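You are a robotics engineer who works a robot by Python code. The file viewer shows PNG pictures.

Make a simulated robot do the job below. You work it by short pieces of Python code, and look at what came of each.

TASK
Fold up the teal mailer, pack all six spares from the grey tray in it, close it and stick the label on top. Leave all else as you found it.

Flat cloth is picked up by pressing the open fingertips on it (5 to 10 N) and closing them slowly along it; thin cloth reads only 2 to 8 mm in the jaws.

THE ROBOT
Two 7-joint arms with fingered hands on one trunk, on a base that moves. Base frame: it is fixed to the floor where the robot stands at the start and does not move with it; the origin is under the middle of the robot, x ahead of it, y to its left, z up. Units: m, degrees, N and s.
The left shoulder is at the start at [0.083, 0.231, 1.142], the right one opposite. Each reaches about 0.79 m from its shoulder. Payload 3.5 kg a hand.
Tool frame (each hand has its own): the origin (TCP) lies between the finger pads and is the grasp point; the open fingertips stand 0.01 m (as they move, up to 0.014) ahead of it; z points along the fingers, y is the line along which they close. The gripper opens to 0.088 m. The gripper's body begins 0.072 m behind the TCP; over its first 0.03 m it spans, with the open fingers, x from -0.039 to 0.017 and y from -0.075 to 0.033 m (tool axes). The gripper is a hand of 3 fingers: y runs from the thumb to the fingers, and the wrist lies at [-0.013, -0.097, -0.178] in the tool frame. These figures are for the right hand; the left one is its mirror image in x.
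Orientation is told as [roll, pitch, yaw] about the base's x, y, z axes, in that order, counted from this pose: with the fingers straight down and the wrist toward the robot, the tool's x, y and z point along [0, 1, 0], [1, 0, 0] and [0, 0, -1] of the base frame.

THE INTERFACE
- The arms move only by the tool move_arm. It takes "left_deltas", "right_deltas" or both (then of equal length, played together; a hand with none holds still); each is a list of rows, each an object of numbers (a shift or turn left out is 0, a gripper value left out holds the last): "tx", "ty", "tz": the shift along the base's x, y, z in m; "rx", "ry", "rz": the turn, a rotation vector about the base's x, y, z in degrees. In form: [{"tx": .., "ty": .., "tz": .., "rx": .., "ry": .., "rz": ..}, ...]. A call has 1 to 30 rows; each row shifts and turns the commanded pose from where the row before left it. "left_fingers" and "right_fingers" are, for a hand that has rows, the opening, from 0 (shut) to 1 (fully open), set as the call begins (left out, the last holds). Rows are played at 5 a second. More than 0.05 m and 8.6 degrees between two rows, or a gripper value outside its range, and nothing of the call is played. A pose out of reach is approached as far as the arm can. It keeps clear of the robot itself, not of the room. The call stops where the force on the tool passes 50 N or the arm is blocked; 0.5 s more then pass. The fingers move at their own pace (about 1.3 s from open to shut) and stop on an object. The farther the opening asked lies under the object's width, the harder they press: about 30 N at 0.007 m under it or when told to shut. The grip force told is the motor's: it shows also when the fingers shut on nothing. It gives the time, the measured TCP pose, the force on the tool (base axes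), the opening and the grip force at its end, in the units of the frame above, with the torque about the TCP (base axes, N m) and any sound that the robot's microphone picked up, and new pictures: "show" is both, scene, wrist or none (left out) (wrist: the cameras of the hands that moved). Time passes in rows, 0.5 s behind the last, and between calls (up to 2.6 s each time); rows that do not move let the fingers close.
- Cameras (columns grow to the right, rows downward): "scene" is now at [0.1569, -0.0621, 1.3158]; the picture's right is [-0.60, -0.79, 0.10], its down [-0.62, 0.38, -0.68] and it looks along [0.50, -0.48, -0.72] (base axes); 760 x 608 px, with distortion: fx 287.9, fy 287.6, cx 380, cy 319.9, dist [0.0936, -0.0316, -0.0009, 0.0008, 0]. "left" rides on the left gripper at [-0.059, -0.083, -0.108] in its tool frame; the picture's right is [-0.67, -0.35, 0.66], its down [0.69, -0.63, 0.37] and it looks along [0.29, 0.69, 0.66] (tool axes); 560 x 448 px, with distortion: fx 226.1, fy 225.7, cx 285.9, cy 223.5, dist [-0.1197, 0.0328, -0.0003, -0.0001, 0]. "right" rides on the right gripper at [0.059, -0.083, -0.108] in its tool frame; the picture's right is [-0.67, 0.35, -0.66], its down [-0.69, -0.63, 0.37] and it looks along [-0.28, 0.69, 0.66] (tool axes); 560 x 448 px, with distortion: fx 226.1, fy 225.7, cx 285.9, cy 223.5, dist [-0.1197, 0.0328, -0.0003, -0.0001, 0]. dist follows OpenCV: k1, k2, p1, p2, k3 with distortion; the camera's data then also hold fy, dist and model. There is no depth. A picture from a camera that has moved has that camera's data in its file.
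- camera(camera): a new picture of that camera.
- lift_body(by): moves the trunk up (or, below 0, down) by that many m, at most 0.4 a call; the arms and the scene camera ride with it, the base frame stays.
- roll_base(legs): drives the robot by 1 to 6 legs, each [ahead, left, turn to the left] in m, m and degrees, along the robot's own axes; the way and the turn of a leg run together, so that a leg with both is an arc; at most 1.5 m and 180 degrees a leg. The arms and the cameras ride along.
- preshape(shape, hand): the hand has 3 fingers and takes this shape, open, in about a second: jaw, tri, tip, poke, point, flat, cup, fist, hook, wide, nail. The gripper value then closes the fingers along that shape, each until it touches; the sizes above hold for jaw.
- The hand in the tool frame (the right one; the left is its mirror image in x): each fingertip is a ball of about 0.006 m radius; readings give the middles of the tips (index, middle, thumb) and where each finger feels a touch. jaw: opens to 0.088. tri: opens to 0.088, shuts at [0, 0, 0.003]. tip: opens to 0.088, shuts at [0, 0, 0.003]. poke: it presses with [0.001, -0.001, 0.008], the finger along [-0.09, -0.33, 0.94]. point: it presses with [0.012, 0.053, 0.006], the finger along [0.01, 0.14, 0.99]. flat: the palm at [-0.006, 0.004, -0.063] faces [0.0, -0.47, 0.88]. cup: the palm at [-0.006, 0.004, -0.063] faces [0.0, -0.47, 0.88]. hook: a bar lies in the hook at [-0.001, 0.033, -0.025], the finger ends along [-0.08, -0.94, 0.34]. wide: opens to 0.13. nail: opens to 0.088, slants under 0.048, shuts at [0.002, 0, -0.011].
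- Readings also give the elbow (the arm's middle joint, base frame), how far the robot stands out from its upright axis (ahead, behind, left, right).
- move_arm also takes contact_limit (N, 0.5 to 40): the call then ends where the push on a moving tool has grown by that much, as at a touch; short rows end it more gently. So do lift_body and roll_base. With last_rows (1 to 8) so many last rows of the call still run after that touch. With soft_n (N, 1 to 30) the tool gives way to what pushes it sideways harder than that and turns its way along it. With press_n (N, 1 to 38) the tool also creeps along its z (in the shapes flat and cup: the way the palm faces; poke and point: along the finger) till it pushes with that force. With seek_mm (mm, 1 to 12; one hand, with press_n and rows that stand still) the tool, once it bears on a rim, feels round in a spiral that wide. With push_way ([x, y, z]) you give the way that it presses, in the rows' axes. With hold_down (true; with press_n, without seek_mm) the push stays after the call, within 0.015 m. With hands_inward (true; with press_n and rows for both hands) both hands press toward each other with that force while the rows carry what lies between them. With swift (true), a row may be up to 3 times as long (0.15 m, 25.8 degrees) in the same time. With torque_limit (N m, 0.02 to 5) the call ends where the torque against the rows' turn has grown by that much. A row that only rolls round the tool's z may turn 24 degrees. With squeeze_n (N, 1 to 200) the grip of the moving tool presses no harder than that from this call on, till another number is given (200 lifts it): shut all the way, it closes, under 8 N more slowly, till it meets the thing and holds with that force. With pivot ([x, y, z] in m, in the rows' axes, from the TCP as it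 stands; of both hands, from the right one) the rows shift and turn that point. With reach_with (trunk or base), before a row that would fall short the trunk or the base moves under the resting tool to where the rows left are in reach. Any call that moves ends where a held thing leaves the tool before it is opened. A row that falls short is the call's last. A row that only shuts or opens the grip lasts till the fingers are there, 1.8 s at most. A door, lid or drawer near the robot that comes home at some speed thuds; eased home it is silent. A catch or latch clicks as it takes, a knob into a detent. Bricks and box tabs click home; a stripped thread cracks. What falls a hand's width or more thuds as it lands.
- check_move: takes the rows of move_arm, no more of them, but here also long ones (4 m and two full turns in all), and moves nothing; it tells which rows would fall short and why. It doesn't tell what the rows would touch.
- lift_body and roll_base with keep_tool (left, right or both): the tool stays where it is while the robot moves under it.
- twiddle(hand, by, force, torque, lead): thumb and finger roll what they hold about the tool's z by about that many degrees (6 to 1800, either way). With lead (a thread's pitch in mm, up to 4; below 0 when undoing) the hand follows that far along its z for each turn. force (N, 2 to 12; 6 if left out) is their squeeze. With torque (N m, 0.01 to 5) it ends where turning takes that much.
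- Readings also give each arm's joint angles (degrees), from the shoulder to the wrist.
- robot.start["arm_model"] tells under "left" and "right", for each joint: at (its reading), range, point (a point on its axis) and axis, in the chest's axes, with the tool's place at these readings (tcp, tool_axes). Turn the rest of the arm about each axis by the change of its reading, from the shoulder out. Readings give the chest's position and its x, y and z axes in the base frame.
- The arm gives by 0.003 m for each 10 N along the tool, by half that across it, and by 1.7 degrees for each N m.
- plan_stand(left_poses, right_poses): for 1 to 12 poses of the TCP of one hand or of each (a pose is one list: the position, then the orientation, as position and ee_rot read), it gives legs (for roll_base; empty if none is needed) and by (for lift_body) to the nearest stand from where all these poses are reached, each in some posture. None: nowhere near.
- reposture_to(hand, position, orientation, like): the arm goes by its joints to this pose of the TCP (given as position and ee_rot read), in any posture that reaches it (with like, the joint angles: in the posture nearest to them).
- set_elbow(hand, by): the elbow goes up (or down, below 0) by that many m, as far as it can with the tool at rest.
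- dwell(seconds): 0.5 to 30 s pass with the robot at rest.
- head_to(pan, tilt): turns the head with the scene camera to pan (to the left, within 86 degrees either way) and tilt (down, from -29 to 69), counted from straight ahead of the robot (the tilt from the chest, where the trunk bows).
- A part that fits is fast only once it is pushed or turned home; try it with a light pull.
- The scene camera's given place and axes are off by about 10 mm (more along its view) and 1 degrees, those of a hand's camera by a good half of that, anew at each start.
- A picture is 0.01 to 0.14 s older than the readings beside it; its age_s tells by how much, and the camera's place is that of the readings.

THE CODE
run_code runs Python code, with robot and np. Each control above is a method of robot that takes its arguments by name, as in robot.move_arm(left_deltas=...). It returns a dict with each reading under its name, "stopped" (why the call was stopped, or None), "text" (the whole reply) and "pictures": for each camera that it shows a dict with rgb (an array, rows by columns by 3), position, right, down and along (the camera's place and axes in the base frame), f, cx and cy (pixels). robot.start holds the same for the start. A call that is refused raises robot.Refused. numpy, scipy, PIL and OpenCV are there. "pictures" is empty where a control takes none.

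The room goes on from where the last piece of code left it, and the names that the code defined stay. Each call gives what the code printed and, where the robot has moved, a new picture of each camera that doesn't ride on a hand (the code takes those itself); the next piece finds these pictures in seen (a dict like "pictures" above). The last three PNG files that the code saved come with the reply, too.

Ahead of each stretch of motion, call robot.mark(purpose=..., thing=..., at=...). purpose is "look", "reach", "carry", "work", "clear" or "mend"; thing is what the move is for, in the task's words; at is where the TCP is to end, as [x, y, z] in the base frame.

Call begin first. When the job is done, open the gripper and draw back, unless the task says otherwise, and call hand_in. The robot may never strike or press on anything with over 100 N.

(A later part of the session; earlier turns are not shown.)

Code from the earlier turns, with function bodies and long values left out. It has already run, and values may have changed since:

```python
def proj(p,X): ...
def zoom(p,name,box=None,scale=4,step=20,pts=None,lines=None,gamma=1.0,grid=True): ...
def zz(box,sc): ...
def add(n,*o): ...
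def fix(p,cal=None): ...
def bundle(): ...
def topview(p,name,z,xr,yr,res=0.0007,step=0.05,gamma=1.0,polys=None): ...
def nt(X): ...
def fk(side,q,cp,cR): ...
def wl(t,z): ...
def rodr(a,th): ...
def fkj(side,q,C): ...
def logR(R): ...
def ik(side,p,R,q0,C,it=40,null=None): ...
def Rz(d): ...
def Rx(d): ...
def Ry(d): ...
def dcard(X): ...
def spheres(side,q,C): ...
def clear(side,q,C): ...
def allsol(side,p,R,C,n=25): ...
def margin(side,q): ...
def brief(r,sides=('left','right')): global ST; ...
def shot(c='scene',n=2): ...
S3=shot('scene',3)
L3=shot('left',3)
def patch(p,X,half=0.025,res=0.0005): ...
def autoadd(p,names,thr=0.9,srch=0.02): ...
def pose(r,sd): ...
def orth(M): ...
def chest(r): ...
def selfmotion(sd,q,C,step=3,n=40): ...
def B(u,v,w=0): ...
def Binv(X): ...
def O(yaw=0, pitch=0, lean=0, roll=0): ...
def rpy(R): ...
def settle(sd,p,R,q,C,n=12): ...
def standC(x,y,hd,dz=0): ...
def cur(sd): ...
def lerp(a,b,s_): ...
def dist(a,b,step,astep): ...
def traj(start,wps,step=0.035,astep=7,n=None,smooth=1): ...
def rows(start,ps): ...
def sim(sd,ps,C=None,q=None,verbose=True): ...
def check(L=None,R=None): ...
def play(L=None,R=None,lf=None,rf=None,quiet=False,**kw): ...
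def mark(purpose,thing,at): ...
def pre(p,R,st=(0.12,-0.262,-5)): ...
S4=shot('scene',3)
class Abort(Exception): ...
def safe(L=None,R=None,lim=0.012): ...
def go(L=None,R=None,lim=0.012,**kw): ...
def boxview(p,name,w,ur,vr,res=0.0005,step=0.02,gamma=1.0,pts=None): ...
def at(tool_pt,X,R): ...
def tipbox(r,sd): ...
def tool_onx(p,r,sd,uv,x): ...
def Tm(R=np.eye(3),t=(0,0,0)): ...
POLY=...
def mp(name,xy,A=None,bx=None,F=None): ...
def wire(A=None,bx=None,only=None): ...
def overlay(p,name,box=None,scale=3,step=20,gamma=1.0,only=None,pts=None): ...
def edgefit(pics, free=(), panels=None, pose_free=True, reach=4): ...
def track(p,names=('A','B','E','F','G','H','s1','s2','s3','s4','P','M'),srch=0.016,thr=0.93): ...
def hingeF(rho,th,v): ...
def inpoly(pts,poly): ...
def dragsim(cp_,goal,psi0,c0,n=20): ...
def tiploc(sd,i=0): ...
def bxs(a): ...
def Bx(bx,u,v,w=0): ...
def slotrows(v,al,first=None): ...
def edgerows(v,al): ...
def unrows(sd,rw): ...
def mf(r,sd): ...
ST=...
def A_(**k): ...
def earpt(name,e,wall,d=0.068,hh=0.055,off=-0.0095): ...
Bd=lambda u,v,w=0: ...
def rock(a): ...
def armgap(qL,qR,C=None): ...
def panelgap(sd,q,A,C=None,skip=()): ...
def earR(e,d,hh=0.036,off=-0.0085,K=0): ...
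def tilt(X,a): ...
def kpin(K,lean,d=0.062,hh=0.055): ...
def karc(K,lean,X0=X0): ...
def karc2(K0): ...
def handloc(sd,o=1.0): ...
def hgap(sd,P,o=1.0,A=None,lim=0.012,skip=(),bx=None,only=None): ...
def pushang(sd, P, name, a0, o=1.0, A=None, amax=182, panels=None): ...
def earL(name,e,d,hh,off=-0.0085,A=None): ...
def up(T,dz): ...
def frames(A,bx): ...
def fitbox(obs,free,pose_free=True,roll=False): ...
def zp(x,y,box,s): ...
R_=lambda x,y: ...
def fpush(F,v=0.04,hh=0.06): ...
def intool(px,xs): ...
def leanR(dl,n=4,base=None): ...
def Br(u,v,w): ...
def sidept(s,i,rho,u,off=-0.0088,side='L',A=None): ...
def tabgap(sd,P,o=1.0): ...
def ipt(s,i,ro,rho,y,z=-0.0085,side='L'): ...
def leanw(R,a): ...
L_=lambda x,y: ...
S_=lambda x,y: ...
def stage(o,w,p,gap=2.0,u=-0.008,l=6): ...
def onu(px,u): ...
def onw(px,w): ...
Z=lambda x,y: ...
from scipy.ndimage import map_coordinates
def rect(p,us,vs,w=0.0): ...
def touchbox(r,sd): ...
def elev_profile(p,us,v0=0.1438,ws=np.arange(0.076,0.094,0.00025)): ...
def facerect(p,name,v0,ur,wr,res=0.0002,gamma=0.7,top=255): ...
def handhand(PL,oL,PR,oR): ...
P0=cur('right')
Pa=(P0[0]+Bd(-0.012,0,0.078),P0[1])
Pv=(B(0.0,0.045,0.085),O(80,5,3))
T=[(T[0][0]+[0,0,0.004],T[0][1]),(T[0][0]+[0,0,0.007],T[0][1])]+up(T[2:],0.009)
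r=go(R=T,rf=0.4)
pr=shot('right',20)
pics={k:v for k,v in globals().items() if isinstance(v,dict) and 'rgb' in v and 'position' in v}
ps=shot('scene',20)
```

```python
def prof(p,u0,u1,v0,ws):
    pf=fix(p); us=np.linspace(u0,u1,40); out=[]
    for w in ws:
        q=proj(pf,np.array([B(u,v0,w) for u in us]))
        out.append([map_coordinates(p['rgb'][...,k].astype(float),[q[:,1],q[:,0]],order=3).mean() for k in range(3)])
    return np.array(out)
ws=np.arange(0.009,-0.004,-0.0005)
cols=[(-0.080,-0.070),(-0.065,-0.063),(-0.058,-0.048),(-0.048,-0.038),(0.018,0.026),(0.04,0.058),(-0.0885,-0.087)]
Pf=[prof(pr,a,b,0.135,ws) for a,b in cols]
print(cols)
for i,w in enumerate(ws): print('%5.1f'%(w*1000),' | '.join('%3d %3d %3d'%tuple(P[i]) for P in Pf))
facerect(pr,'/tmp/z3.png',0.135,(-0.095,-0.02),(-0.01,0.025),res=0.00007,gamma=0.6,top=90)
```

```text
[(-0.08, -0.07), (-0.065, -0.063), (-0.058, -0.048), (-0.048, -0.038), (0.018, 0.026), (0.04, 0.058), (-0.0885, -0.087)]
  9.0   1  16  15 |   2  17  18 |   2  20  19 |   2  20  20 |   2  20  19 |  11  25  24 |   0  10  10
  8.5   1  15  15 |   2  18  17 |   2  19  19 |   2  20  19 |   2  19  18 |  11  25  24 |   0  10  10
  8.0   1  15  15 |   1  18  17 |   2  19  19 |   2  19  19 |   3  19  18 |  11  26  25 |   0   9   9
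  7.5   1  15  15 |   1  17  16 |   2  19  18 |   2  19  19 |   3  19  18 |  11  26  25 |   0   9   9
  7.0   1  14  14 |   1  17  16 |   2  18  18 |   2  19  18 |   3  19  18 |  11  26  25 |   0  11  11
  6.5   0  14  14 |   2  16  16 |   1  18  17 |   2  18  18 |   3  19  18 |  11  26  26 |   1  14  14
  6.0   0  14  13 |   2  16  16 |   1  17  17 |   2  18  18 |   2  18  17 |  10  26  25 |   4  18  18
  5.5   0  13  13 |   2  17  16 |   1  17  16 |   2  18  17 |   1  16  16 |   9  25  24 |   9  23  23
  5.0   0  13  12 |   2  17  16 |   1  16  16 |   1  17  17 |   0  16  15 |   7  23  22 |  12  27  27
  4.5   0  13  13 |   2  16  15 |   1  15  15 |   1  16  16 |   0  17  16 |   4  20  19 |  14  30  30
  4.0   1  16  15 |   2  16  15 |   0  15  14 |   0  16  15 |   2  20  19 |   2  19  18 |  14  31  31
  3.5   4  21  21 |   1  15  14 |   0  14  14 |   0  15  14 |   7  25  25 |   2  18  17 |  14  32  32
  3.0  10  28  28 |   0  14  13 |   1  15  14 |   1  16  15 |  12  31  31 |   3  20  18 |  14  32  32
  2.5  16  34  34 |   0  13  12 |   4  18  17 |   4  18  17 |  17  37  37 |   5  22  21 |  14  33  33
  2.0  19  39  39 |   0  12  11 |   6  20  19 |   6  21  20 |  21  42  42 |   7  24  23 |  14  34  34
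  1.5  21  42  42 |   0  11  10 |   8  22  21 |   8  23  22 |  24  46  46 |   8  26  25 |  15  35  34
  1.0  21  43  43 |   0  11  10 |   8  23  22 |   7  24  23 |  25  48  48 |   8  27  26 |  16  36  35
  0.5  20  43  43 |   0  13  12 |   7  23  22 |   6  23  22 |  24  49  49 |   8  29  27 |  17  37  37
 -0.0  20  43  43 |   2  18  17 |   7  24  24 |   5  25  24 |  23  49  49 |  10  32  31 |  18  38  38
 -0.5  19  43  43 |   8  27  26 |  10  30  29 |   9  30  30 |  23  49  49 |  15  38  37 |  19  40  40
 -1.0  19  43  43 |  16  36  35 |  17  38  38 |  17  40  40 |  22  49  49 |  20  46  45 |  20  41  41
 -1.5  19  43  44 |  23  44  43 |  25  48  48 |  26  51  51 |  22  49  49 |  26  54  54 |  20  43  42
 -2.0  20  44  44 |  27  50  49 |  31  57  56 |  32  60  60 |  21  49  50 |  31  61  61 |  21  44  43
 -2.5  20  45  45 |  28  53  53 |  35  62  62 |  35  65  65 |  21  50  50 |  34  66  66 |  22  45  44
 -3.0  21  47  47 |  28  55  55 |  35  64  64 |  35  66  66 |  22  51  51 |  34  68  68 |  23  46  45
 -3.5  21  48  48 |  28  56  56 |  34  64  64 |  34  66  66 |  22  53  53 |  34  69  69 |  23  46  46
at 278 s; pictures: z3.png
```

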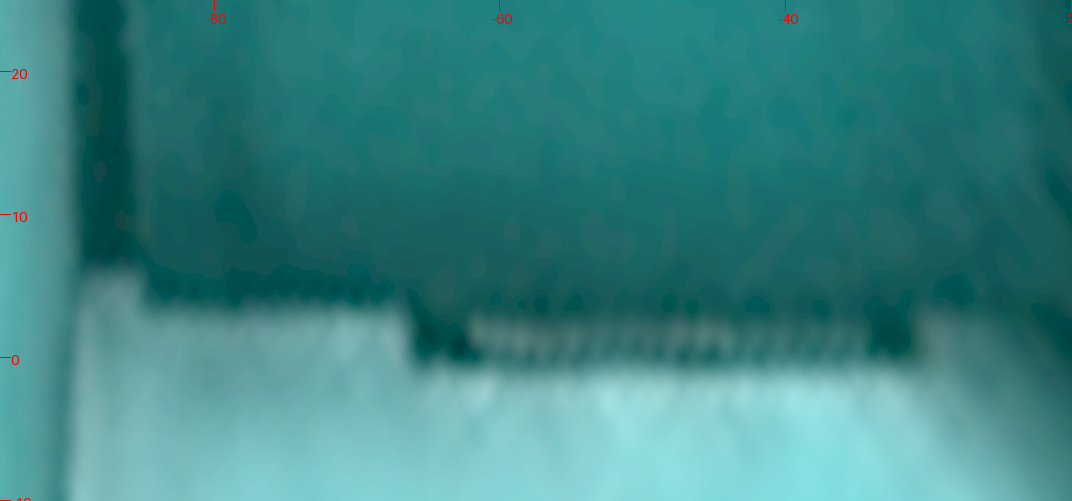

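```python
print(ST['right_fingertips'])
Rn=O(88,4,6); ft=np.array(ST['right_fingertips']); tp=(ft[0]+ft[1])/2
Pp=(B(-0.057,0.1345,0.086+0.006+0.010)-Rn@tp,Rn)
P0=cur('right')
T=traj(P0,[(P0[0]+Bd(-0.04,0.025,0.016),O(85,4,5)),Pp],step=0.02,astep=6)
for P in T: print(Binv(P[0]).round(3),hgap('right',P,0.4,lim=0.012),handhand(cur('left'),0.05,P,0.4))
PL=cur('left'); TL=traj(PL,[(PL[0]+[0,0,0.008],PL[1])],n=len(T))
mark('reach','teal mailer: top of the left inner wall',Pp[0])
r=go(L=TL,R=T+[T[-1]]*2)
print(tipbox(r,'right'),touchbox(r,'left'))
pr2=shot('right',20); zoom(pr2,'/tmp/z1.png',scale=2,gamma=0.6)
facerect(pr2,'/tmp/z3.png',0.135,(-0.11,0.11),(-0.02,0.11),gamma=0.6,top=130)
print(Binv(fix(pr2)['position']))
```

```text
[[0.0055, 0.0234, 0.003], [-0.0099, 0.024, 0.0039], [-0.0004, -0.0234, 0.0013]]
[-0.013  0.056  0.091] {} (np.float64(24.2), 'index60', 'index10')
[-0.028  0.066  0.097] {} (np.float64(19.4), 'index60', 'index0')
[-0.041  0.079  0.101] {} (np.float64(12.3), 'index60', 'middle0')
[-0.051  0.094  0.102] {} (np.float64(10.7), 'knuck', 'middle0')
[-0.06   0.111  0.103] {'tL': (9.8, 'index0'), 'iL': (11.1, 'index0')} (np.float64(15.5), 'knuck', 'middle0')
sim left 5 rows err 0.000 margin 39 {'wall': 0.517, 'card': 0.066, 'table': 0.057, 'back': 0.498} [ 76.  24. -96.  50. -39.  52.  68.] [0.3  0.01 1.17]
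sim right 7 rows err 0.000 margin 47 {'wall': 0.101, 'card': 0.252, 'table': 0.131, 'back': 0.585} [ 57.  41. -58.  97.  93. -60.  -8.] [ 0.27 -0.64  1.13]
t 279.4 stopped: None
  left [0.4991, -0.2623, 0.8727] [5.5, -12.2, -97.4] F [-1.6, 1.6, 18.0] T [0.28, 0.22, 0.08] gap 0.0094 14.0 jaw
    q [82.0, 23.3, -111.0, 52.1, -16.1, 48.0, 58.8] elb [0.3103, -0.0053, 1.1895] {'wall': 0.517, 'card': 0.069, 'table': 0.059, 'back': 0.502}
  right [0.4454, -0.2872, 0.9563] [-6.4, -4.5, 82.2] F [0.8, 0.0, -0.3] T [0.04, -0.01, 0.0] gap 0.0349 0.2 jaw
    q [72.7, 47.5, -80.1, 98.9, 96.1, -40.1, -8.6] elb [0.2944, -0.6417, 1.2023] {'wall': 0.119, 'card': 0.255, 'table': 0.146, 'back': 0.616}
  >> left_mean force: [-1.89, 1.17, 18.01]
  >> left_touch: [[-0.0049, 0.0052, 0.0012], [0.0097, 0.0048, 0.0012], [-0.0003, -0.0046, 0.0031]]
  >> right_mean force: [0.14, 0.44, 0.04]
  >> left joints allow a turn about the tool's z of: [20.0, -100.0]
  >> right joints allow a turn about the tool's z of: [120.0, -230.0]
    box left [-0.007   0.1398  0.0207] miss mm [ 0.1  0.2 -7.5]
    box right [-0.0576  0.109   0.1043] miss mm [ 2.4 -2.   0.8]
[[-0.0621, 0.1327, 0.1026], [-0.0467, 0.1329, 0.1034], [-0.0576, 0.0858, 0.1012]] [[-11.8, 134.4, 20.2], [2.7, 134.9, 21.5], [-6.9, 143.6, 16.7]]
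[-0.1333  0.017   0.2037]
at 279 s; pictures: scene, z1.png, z3.png
```

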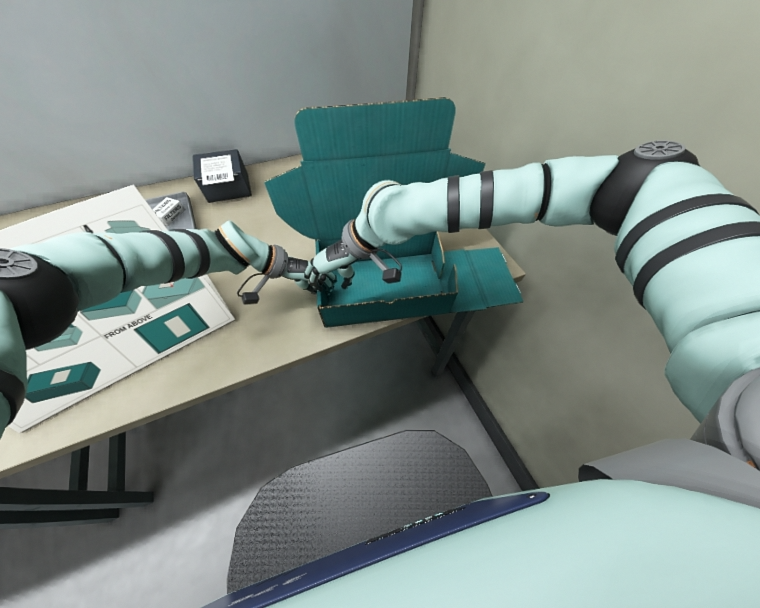

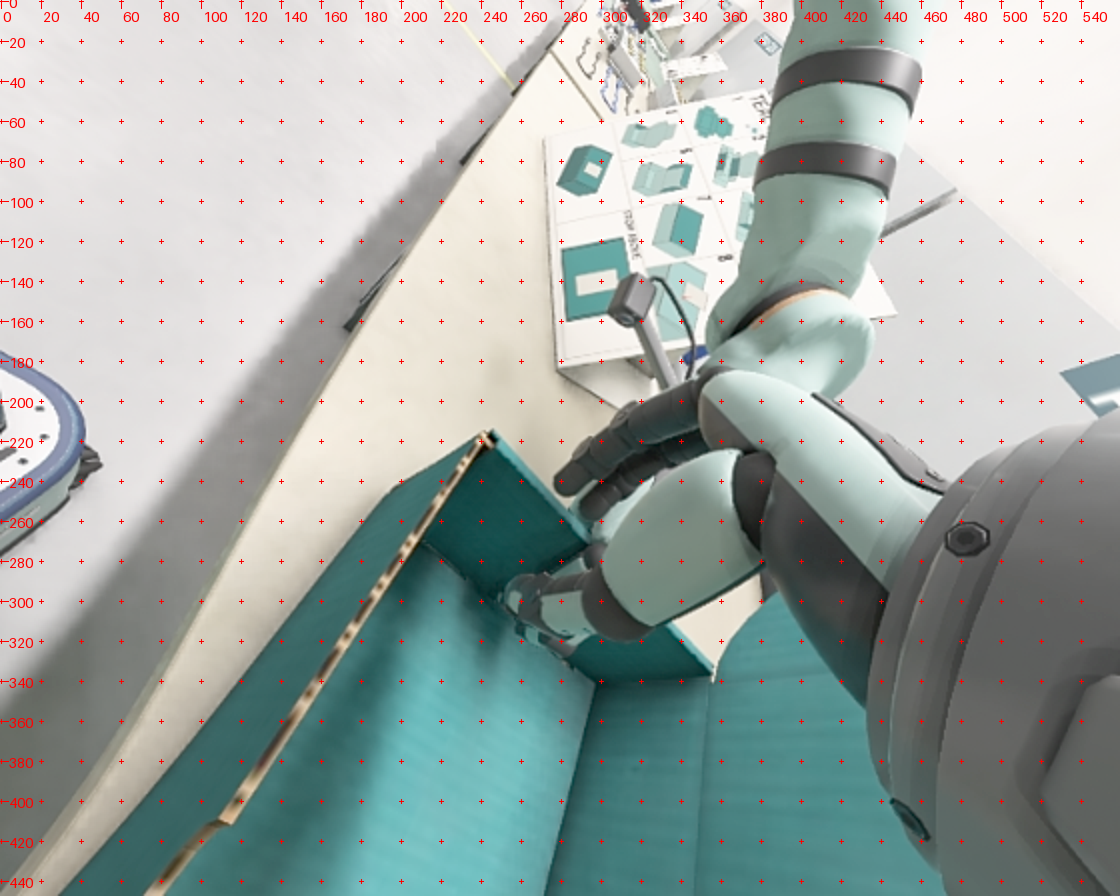

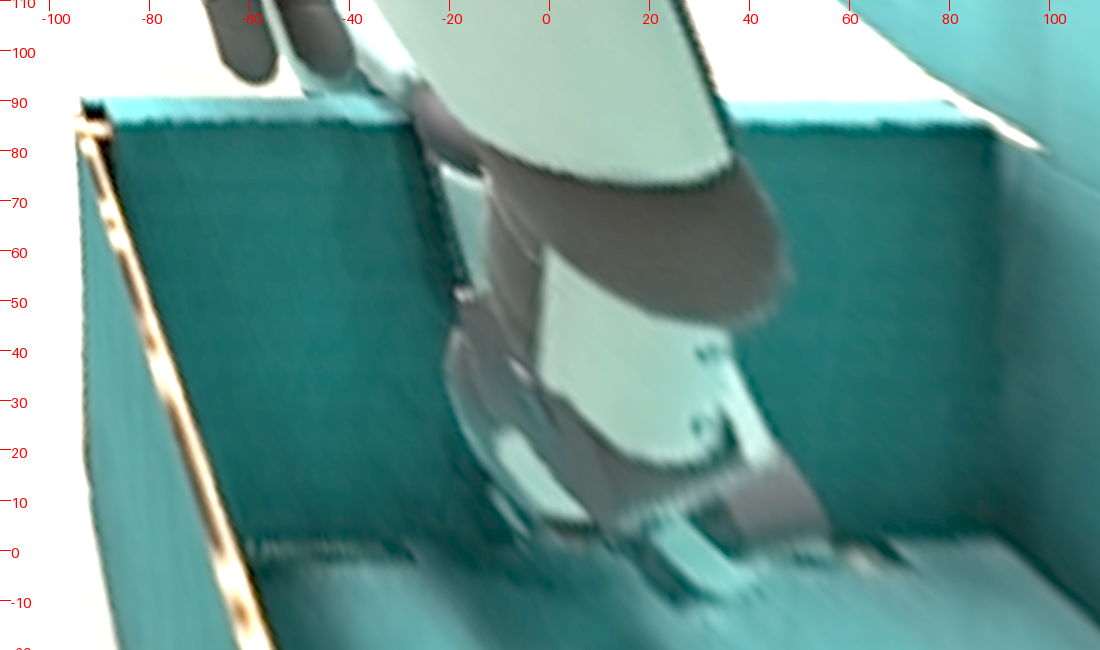

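```python
ws=np.arange(0.006,-0.006,-0.0005)
cols=[(-0.056,-0.046),(-0.046,-0.036),(-0.031,-0.028),(0.06,0.064),(0.067,0.07),(0.075,0.085)]
Pf=[prof(pr2,a,b,0.135,ws) for a,b in cols]
print(cols)
for i,w in enumerate(ws): print('%5.1f'%(w*1000),' | '.join('%3d %3d %3d'%tuple(P[i]) for P in Pf))
facerect(pr2,'/tmp/z3.png',0.135,(-0.07,-0.01),(-0.012,0.015),res=0.00006,gamma=0.6,top=90)
facerect(pr2,'/tmp/z2.png',0.135,(0.04,0.10),(-0.012,0.015),res=0.00006,gamma=0.6,top=90)
zoom(pr2,'/tmp/z1.png',box=(228,205,268,245),scale=24,step=10,gamma=0.6)
```

```text
[(-0.056, -0.046), (-0.046, -0.036), (-0.031, -0.028), (0.06, 0.064), (0.067, 0.07), (0.075, 0.085)]
  6.0   2  20  20 |   2  20  19 |   1  17  17 |   2  19  19 |   1  17  16 |   0  14  13
  5.5   2  20  19 |   2  19  19 |   1  17  17 |   2  19  19 |   0  17  16 |   0  14  13
  5.0   2  19  19 |   2  19  18 |   1  17  16 |   2  19  18 |   0  16  16 |   0  13  13
  4.5   2  19  18 |   1  18  17 |   1  17  16 |   2  18  18 |   0  16  15 |   0  13  13
  4.0   1  18  17 |   1  18  17 |   1  17  16 |   1  17  17 |   0  16  16 |   0  14  13
  3.5   1  17  17 |   1  17  16 |   1  17  16 |   1  16  16 |   0  18  17 |   0  15  14
  3.0   1  17  16 |   1  17  16 |   2  18  17 |   1  15  15 |   3  20  20 |   1  16  16
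  2.5   2  18  17 |   2  18  17 |   3  19  18 |   1  15  14 |   6  24  23 |   3  19  19
  2.0   4  19  19 |   4  20  19 |   4  20  19 |   2  16  14 |  10  28  27 |   6  23  22
  1.5   7  22  21 |   7  23  22 |   5  20  19 |   5  18  16 |  13  30  29 |   9  27  27
  1.0  10  25  24 |  10  26  25 |   4  19  18 |   9  22  20 |  13  30  29 |  13  31  31
  0.5  11  26  25 |  11  28  26 |   3  18  17 |  15  28  25 |  11  27  26 |  16  35  35
 -0.0  11  26  25 |  11  28  26 |   1  17  16 |  22  34  31 |   7  22  21 |  18  37  37
 -0.5  10  25  23 |   9  26  25 |   1  16  15 |  29  41  38 |   3  18  17 |  19  39  39
 -1.0   8  23  21 |   7  25  24 |   2  17  16 |  36  49  45 |   1  16  15 |  20  40  40
 -1.5   6  21  20 |   7  25  24 |   4  20  19 |  42  56  52 |   2  17  16 |  20  40  40
 -2.0   6  21  19 |   9  28  27 |   7  24  23 |  47  62  58 |   5  21  20 |  19  40  40
 -2.5   6  21  19 |  13  33  32 |  11  29  29 |  50  65  62 |  11  27  26 |  19  41  41
 -3.0   6  21  20 |  18  39  38 |  15  35  34 |  49  67  64 |  17  34  33 |  19  41  41
 -3.5   7  22  20 |  22  44  43 |  19  40  39 |  47  66  63 |  23  41  40 |  19  41  42
 -4.0   7  22  21 |  25  48  47 |  22  44  43 |  43  64  61 |  27  47  46 |  19  42  42
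 -4.5   7  22  21 |  26  50  49 |  24  47  47 |  38  62  59 |  31  52  51 |  20  43  43
 -5.0   7  22  21 |  26  50  50 |  25  49  49 |  35  60  58 |  33  55  54 |  20  44  44
 -5.5   7  22  22 |  24  50  50 |  26  51  51 |  33  60  58 |  34  57  57 |  20  45  45
at 279 s; pictures: z3.png, z2.png, z1.png
```

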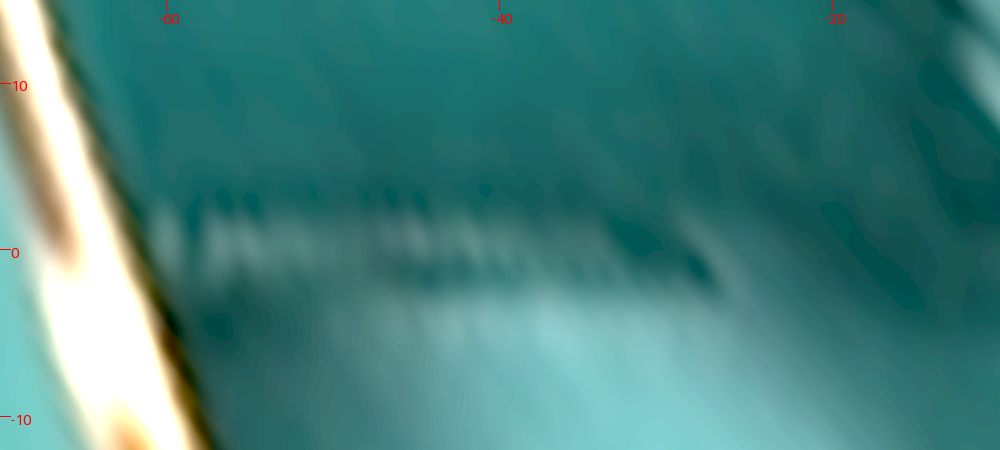

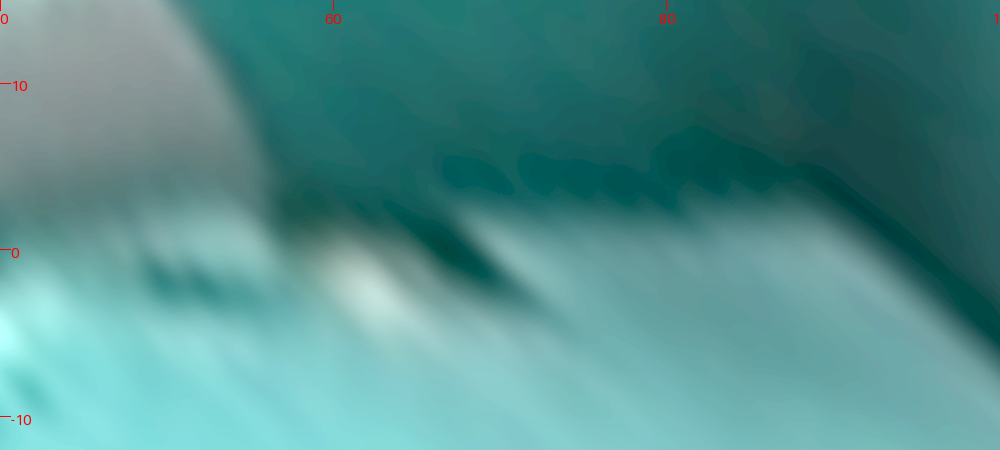

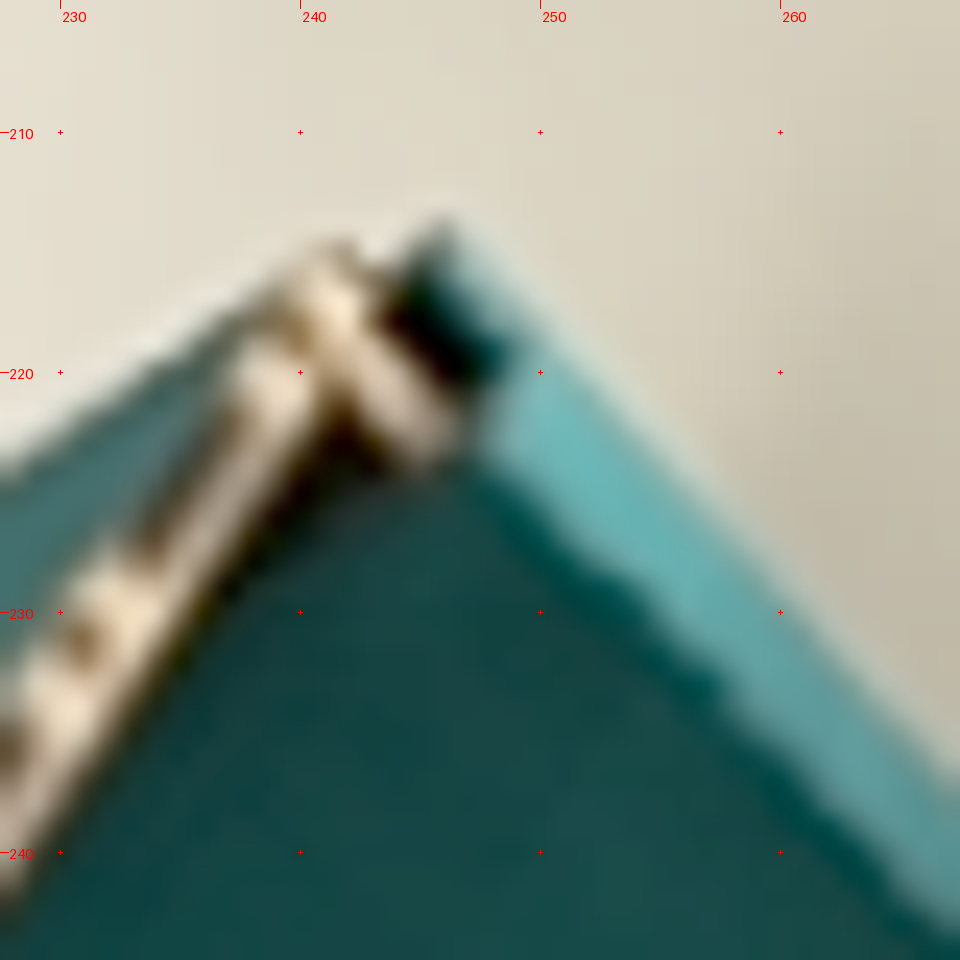

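```python
P0=cur('right')
P1=(P0[0]+Bd(0,0.003,-0.010),P0[1])
mark('work','teal mailer: left tabs into their slots',P1[0]+[0,0,-0.003])
r=play(R=traj(P0,[P1],n=2),quiet=True)
r=robot.move_arm(right_deltas=[{'tx':0.0}]*8,press_n=30,push_way=[0,0,-1]); brief(r)
print(tipbox(r,'right'),touchbox(r,'right'),touchbox(r,'left'),Binv(r['left_position']).round(4))
pr3=shot('right',20); facerect(pr3,'/tmp/z3.png',0.135,(-0.11,0.11),(-0.02,0.11),gamma=0.6,top=130)
pl3=shot('left',10); facerect(pl3,'/tmp/z2.png',0.1438,(0.11,-0.11),(-0.01,0.11))
```

```text
t 280.2 stopped: None
  >> left_touch: [[-0.0053, 0.0056, 0.0016], [0.0098, 0.0047, 0.0004], [-0.0004, -0.0045, 0.0038]]
  >> right_touch: [[0.0092, 0.0249, 0.0093], -, -]
  >> right joints allow a turn about the tool's z of: [0.0, -230.0]
t 282.3 stopped: None
  left [0.4988, -0.2622, 0.8728] [5.3, -12.3, -97.4] F [1.3, -0.1, 16.4] T [0.28, 0.29, 0.07] gap 0.0094 14.6 jaw
    q [81.7, 22.9, -111.1, 51.0, -16.2, 48.7, 58.6] elb [0.3086, -0.0083, 1.1888] {'wall': 0.519, 'card': 0.067, 'table': 0.059, 'back': 0.501}
  right [0.4436, -0.2797, 0.943] [-6.8, -6.2, 82.1] F [-0.4, 1.6, 26.0] T [0.64, -0.09, -0.01] gap 0.0359 0.0 jaw
    q [70.3, 45.9, -79.8, 97.3, 94.2, -37.6, -10.5] elb [0.2937, -0.6361, 1.1862] {'wall': 0.124, 'card': 0.245, 'table': 0.132, 'back': 0.617}
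  >> left_mean force: [1.38, 1.67, 16.08]
  >> left_touch: [[-0.0052, 0.0056, 0.0015], [0.0099, 0.0041, 0.0014], [-0.0003, -0.0043, 0.0026]]
  >> right_mean force: [0.44, -0.95, 23.68]
  >> right_touch: [[0.0079, 0.0253, 0.0092], [-0.0058, 0.0221, 0.0086], -]
  >> right joints allow a turn about the tool's z of: [0.0, -230.0]
[[-0.0651, 0.1414, 0.089], [-0.0511, 0.1403, 0.0927], [-0.0602, 0.0931, 0.0872]] [[-66.3, 142.7, 83.7], [-52.8, 138.9, 85.6], None] [[-12.4, 134.0, 20.1], [2.6, 135.6, 21.2], [-7.3, 143.5, 17.3]] [-0.0073  0.1398  0.0208]
at 282 s; pictures: scene, z3.png, z2.png
```

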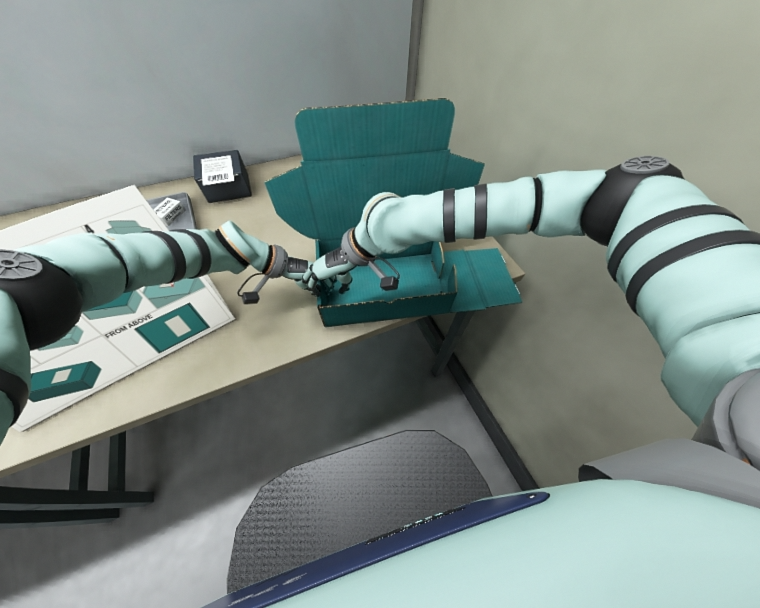

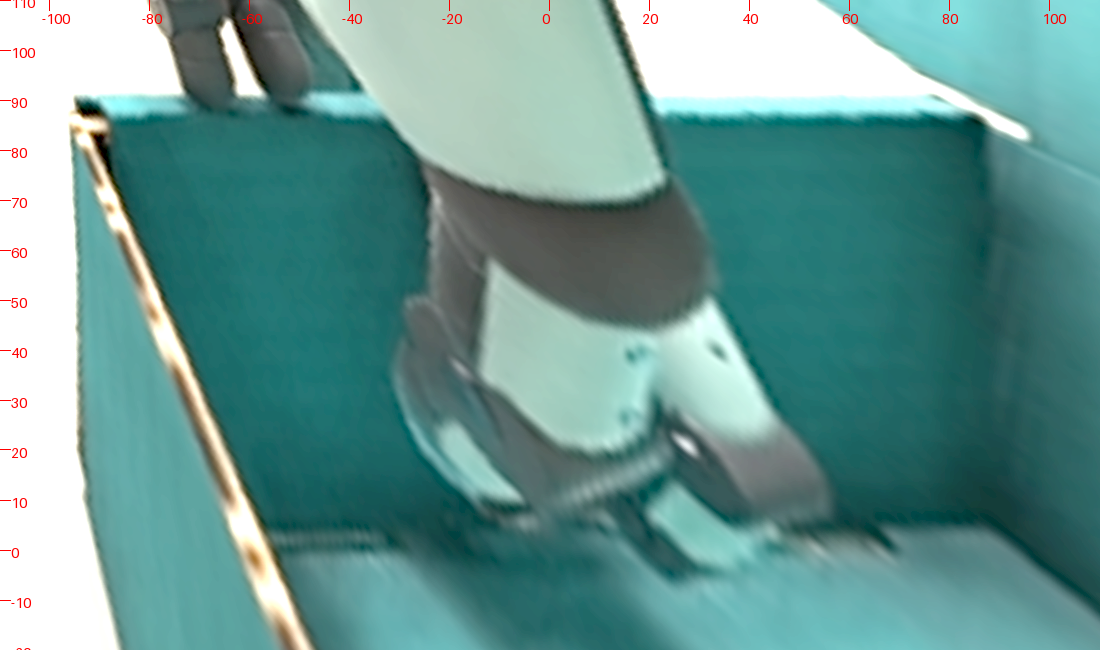

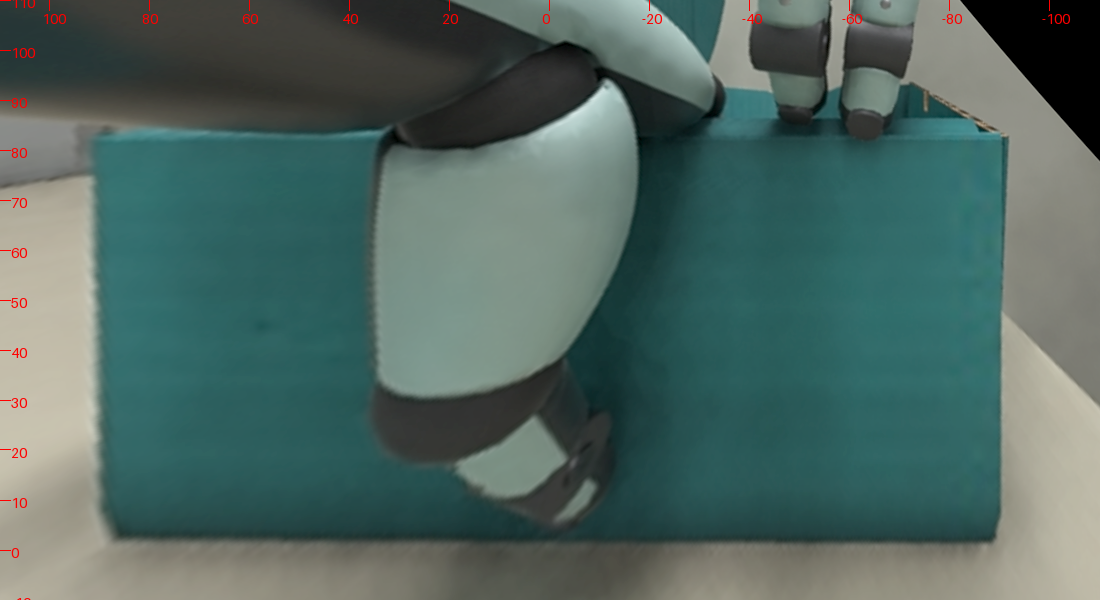

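```python
P0=cur('right'); Rn=O(88,4,6)
mark('mend','teal mailer: left tabs into their slots',P0[0]+Bd(0,-0.007,0))
T=[(P0[0]+Bd(0,0,0.012),P0[1]),(P0[0]+Bd(0.001,-0.004,0.017),P0[1]),(P0[0]+Bd(0.002,-0.006,0.016),P0[1])]
r=play(R=T,quiet=True); print(tipbox(r,'right'),touchbox(r,'right'),r['right_force'],r['right_ee_rot'])
```

```text
t 283.4 stopped: None
  >> left_touch: [[-0.0048, 0.0058, 0.0011], [0.0102, 0.0045, 0.0009], [0.0001, -0.0052, 0.0033]]
  >> right joints allow a turn about the tool's z of: [120.0, -230.0]
[[-0.0633, 0.1302, 0.0916], [-0.0496, 0.1302, 0.092], [-0.0595, 0.0841, 0.0906]] [] [0.5, -0.7, 0.4] [-6.5, -4.7, 82.1]
at 283 s; pictures: scene
```

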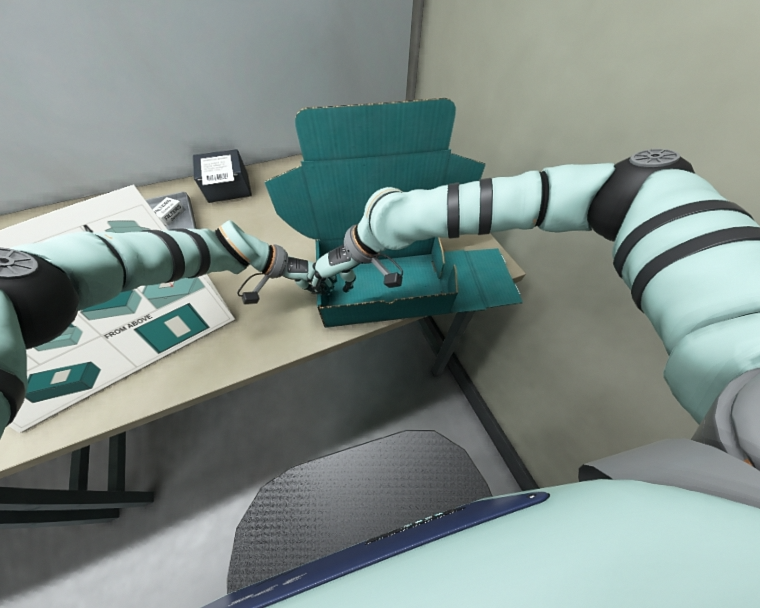

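```python
d=Bd(0,0.002,0)
mark('work','teal mailer: left tabs into their slots',cur('right')[0]+Bd(0,0.003,-0.003))
r=robot.move_arm(right_deltas=[{'tx':float(d[0]),'ty':float(d[1])}]+[{'tx':0.0}]*7,press_n=32,push_way=[0,0,-1]); brief(r)
print(tipbox(r,'right'),touchbox(r,'right'),touchbox(r,'left'),Binv(r['left_position']).round(4))
pr3=shot('right',20); facerect(pr3,'/tmp/z3.png',0.135,(-0.11,0.11),(-0.02,0.11),gamma=0.6,top=130)
pl3=shot('left',10); facerect(pl3,'/tmp/z2.png',0.1438,(0.11,-0.11),(-0.01,0.11))
```

```text
t 285.5 stopped: None
  left [0.499, -0.2619, 0.8691] [5.7, -12.4, -97.6] F [0.0, 6.6, 8.3] T [0.03, 0.01, 0.01] gap 0.0105 14.1 jaw
    q [81.3, 23.5, -110.7, 51.9, -16.2, 48.0, 57.9] elb [0.3074, -0.0021, 1.1839] {'wall': 0.521, 'card': 0.063, 'table': 0.054, 'back': 0.501}
  right [0.4461, -0.287, 0.917] [-6.2, -4.9, 81.9] F [-0.4, -3.8, 1.7] T [0.12, -0.02, -0.02] gap 0.034 0.0 jaw
    q [68.2, 45.0, -80.4, 95.3, 93.4, -37.2, -12.3] elb [0.2907, -0.6392, 1.1746] {'wall': 0.125, 'card': 0.24, 'table': 0.107, 'back': 0.615}
  >> left_mean force: [0.73, 7.14, 12.35]
  >> left_touch: [[-0.0047, 0.005, 0.0023], [0.0092, 0.0057, 0.0024], [-0.0006, -0.0042, 0.002]]
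  >> right_mean force: [-0.66, -5.06, 13.67]
  >> right_touch: [-, [-0.0087, 0.043, -0.0073], -]
  >> right joints allow a turn about the tool's z of: [0.0, -220.0]
  >> heard: click, click
[[-0.0608, 0.1346, 0.0629], [-0.0474, 0.1328, 0.0635], [-0.057, 0.0861, 0.0618]] [None, [-47.8, 151.2, 76.8], None] [[-11.7, 134.8, 15.5], [2.1, 134.1, 16.9], [-7.5, 143.8, 14.2]] [-0.0071  0.1402  0.0171]
at 285 s; pictures: scene, z3.png, z2.png
```

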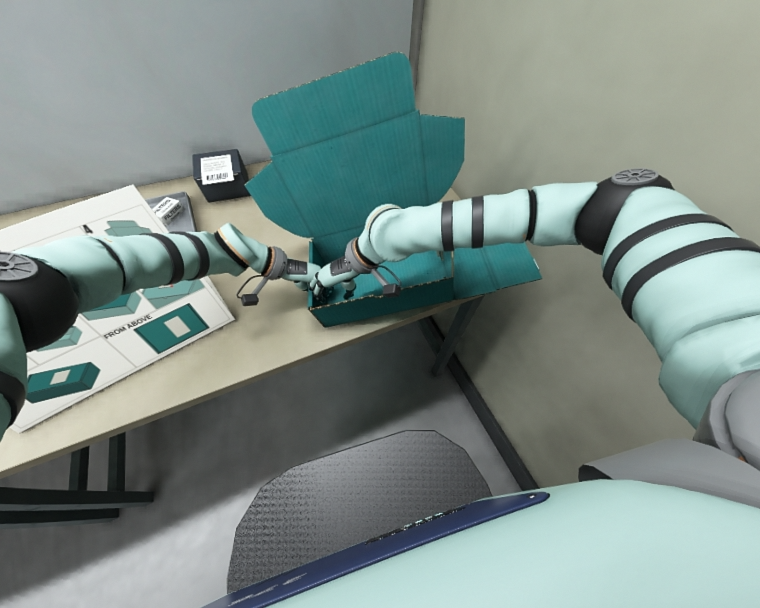

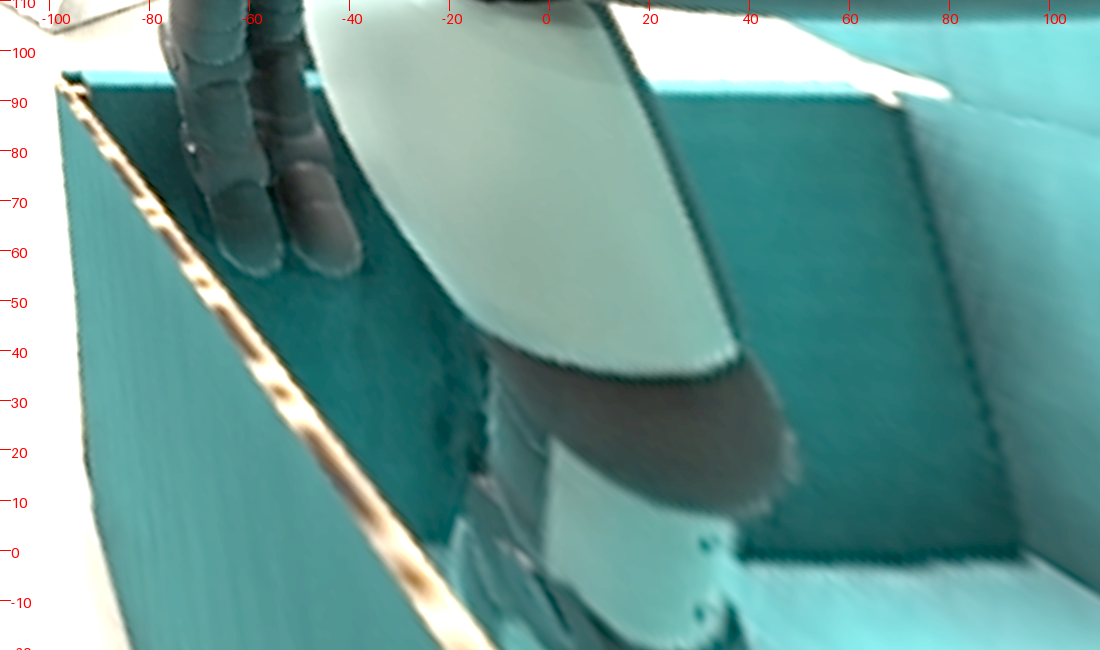

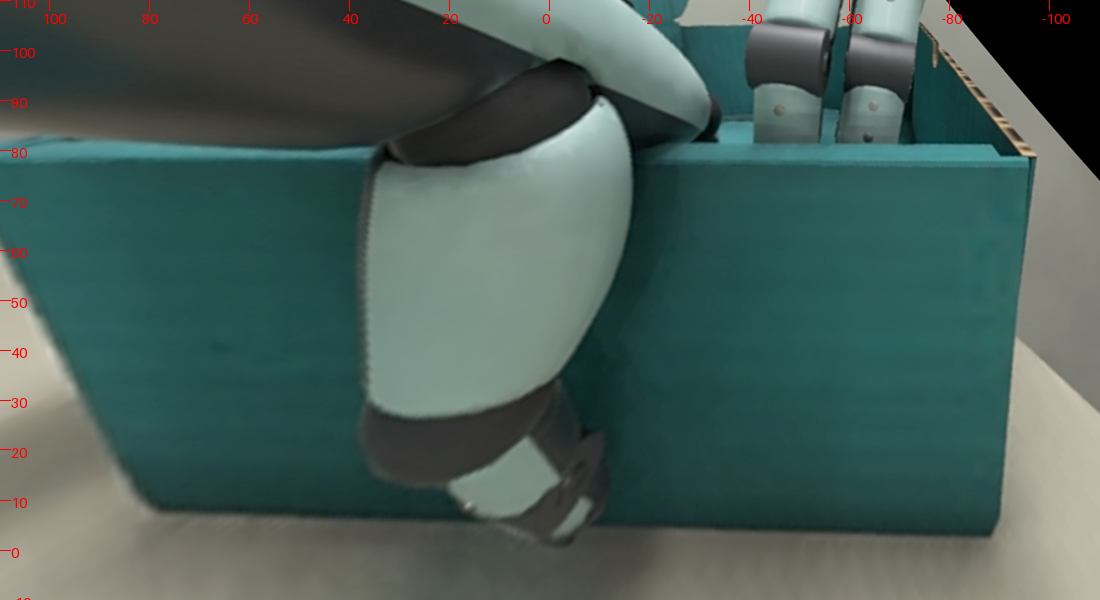

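```python
zoom(L3,'/tmp/z1.png',scale=2.2,step=40)
zoom(S4,'/tmp/z2.png',scale=1.7,step=40)
zoom(S3,'/tmp/z3.png',scale=1.7,step=40)
print(robot.start['arm_model']['right'])
```

```text
{'at': [-57.62, 75.81, 68.67, 139.07, 98.9, -67.73, 46.6], 'range': [[-66.0, 170.0], [-23.0, 147.0], [-147.0, 147.0], [2.0, 144.0], [-164.0, 164.0], [-164.0, 164.0], [-172.0, 172.0]], 'point': [[0.0373, -0.1712, 0.0011], [0.0205, -0.2358, 0.0101], [-0.0193, -0.3169, 0.0088], [-0.087, -0.5186, 0.0134], [0.0058, -0.5085, 0.0353], [0.1807, -0.4311, 0.0704], [0.2209, -0.4312, 0.0329]], 'axis': [[-0.0009, -0.9549, 0.2971], [-0.5373, 0.251, 0.8052], [-0.44, -0.8979, -0.0137], [-0.2388, 0.1023, 0.9657], [0.8995, 0.398, 0.1803], [0.7949, -0.5946, 0.1208], [0.7315, -0.0019, -0.6819]], 'slides': [False, False, False, False, False, False, False], 'tcp': [0.307, -0.4189, -0.088], 'tool_axes': [[0.0, 1.0, -0.0028], [0.9848, 0.0005, 0.1738], [0.1738, -0.0027, -0.9848]]}
at 285 s; pictures: z1.png, z2.png, z3.png
```

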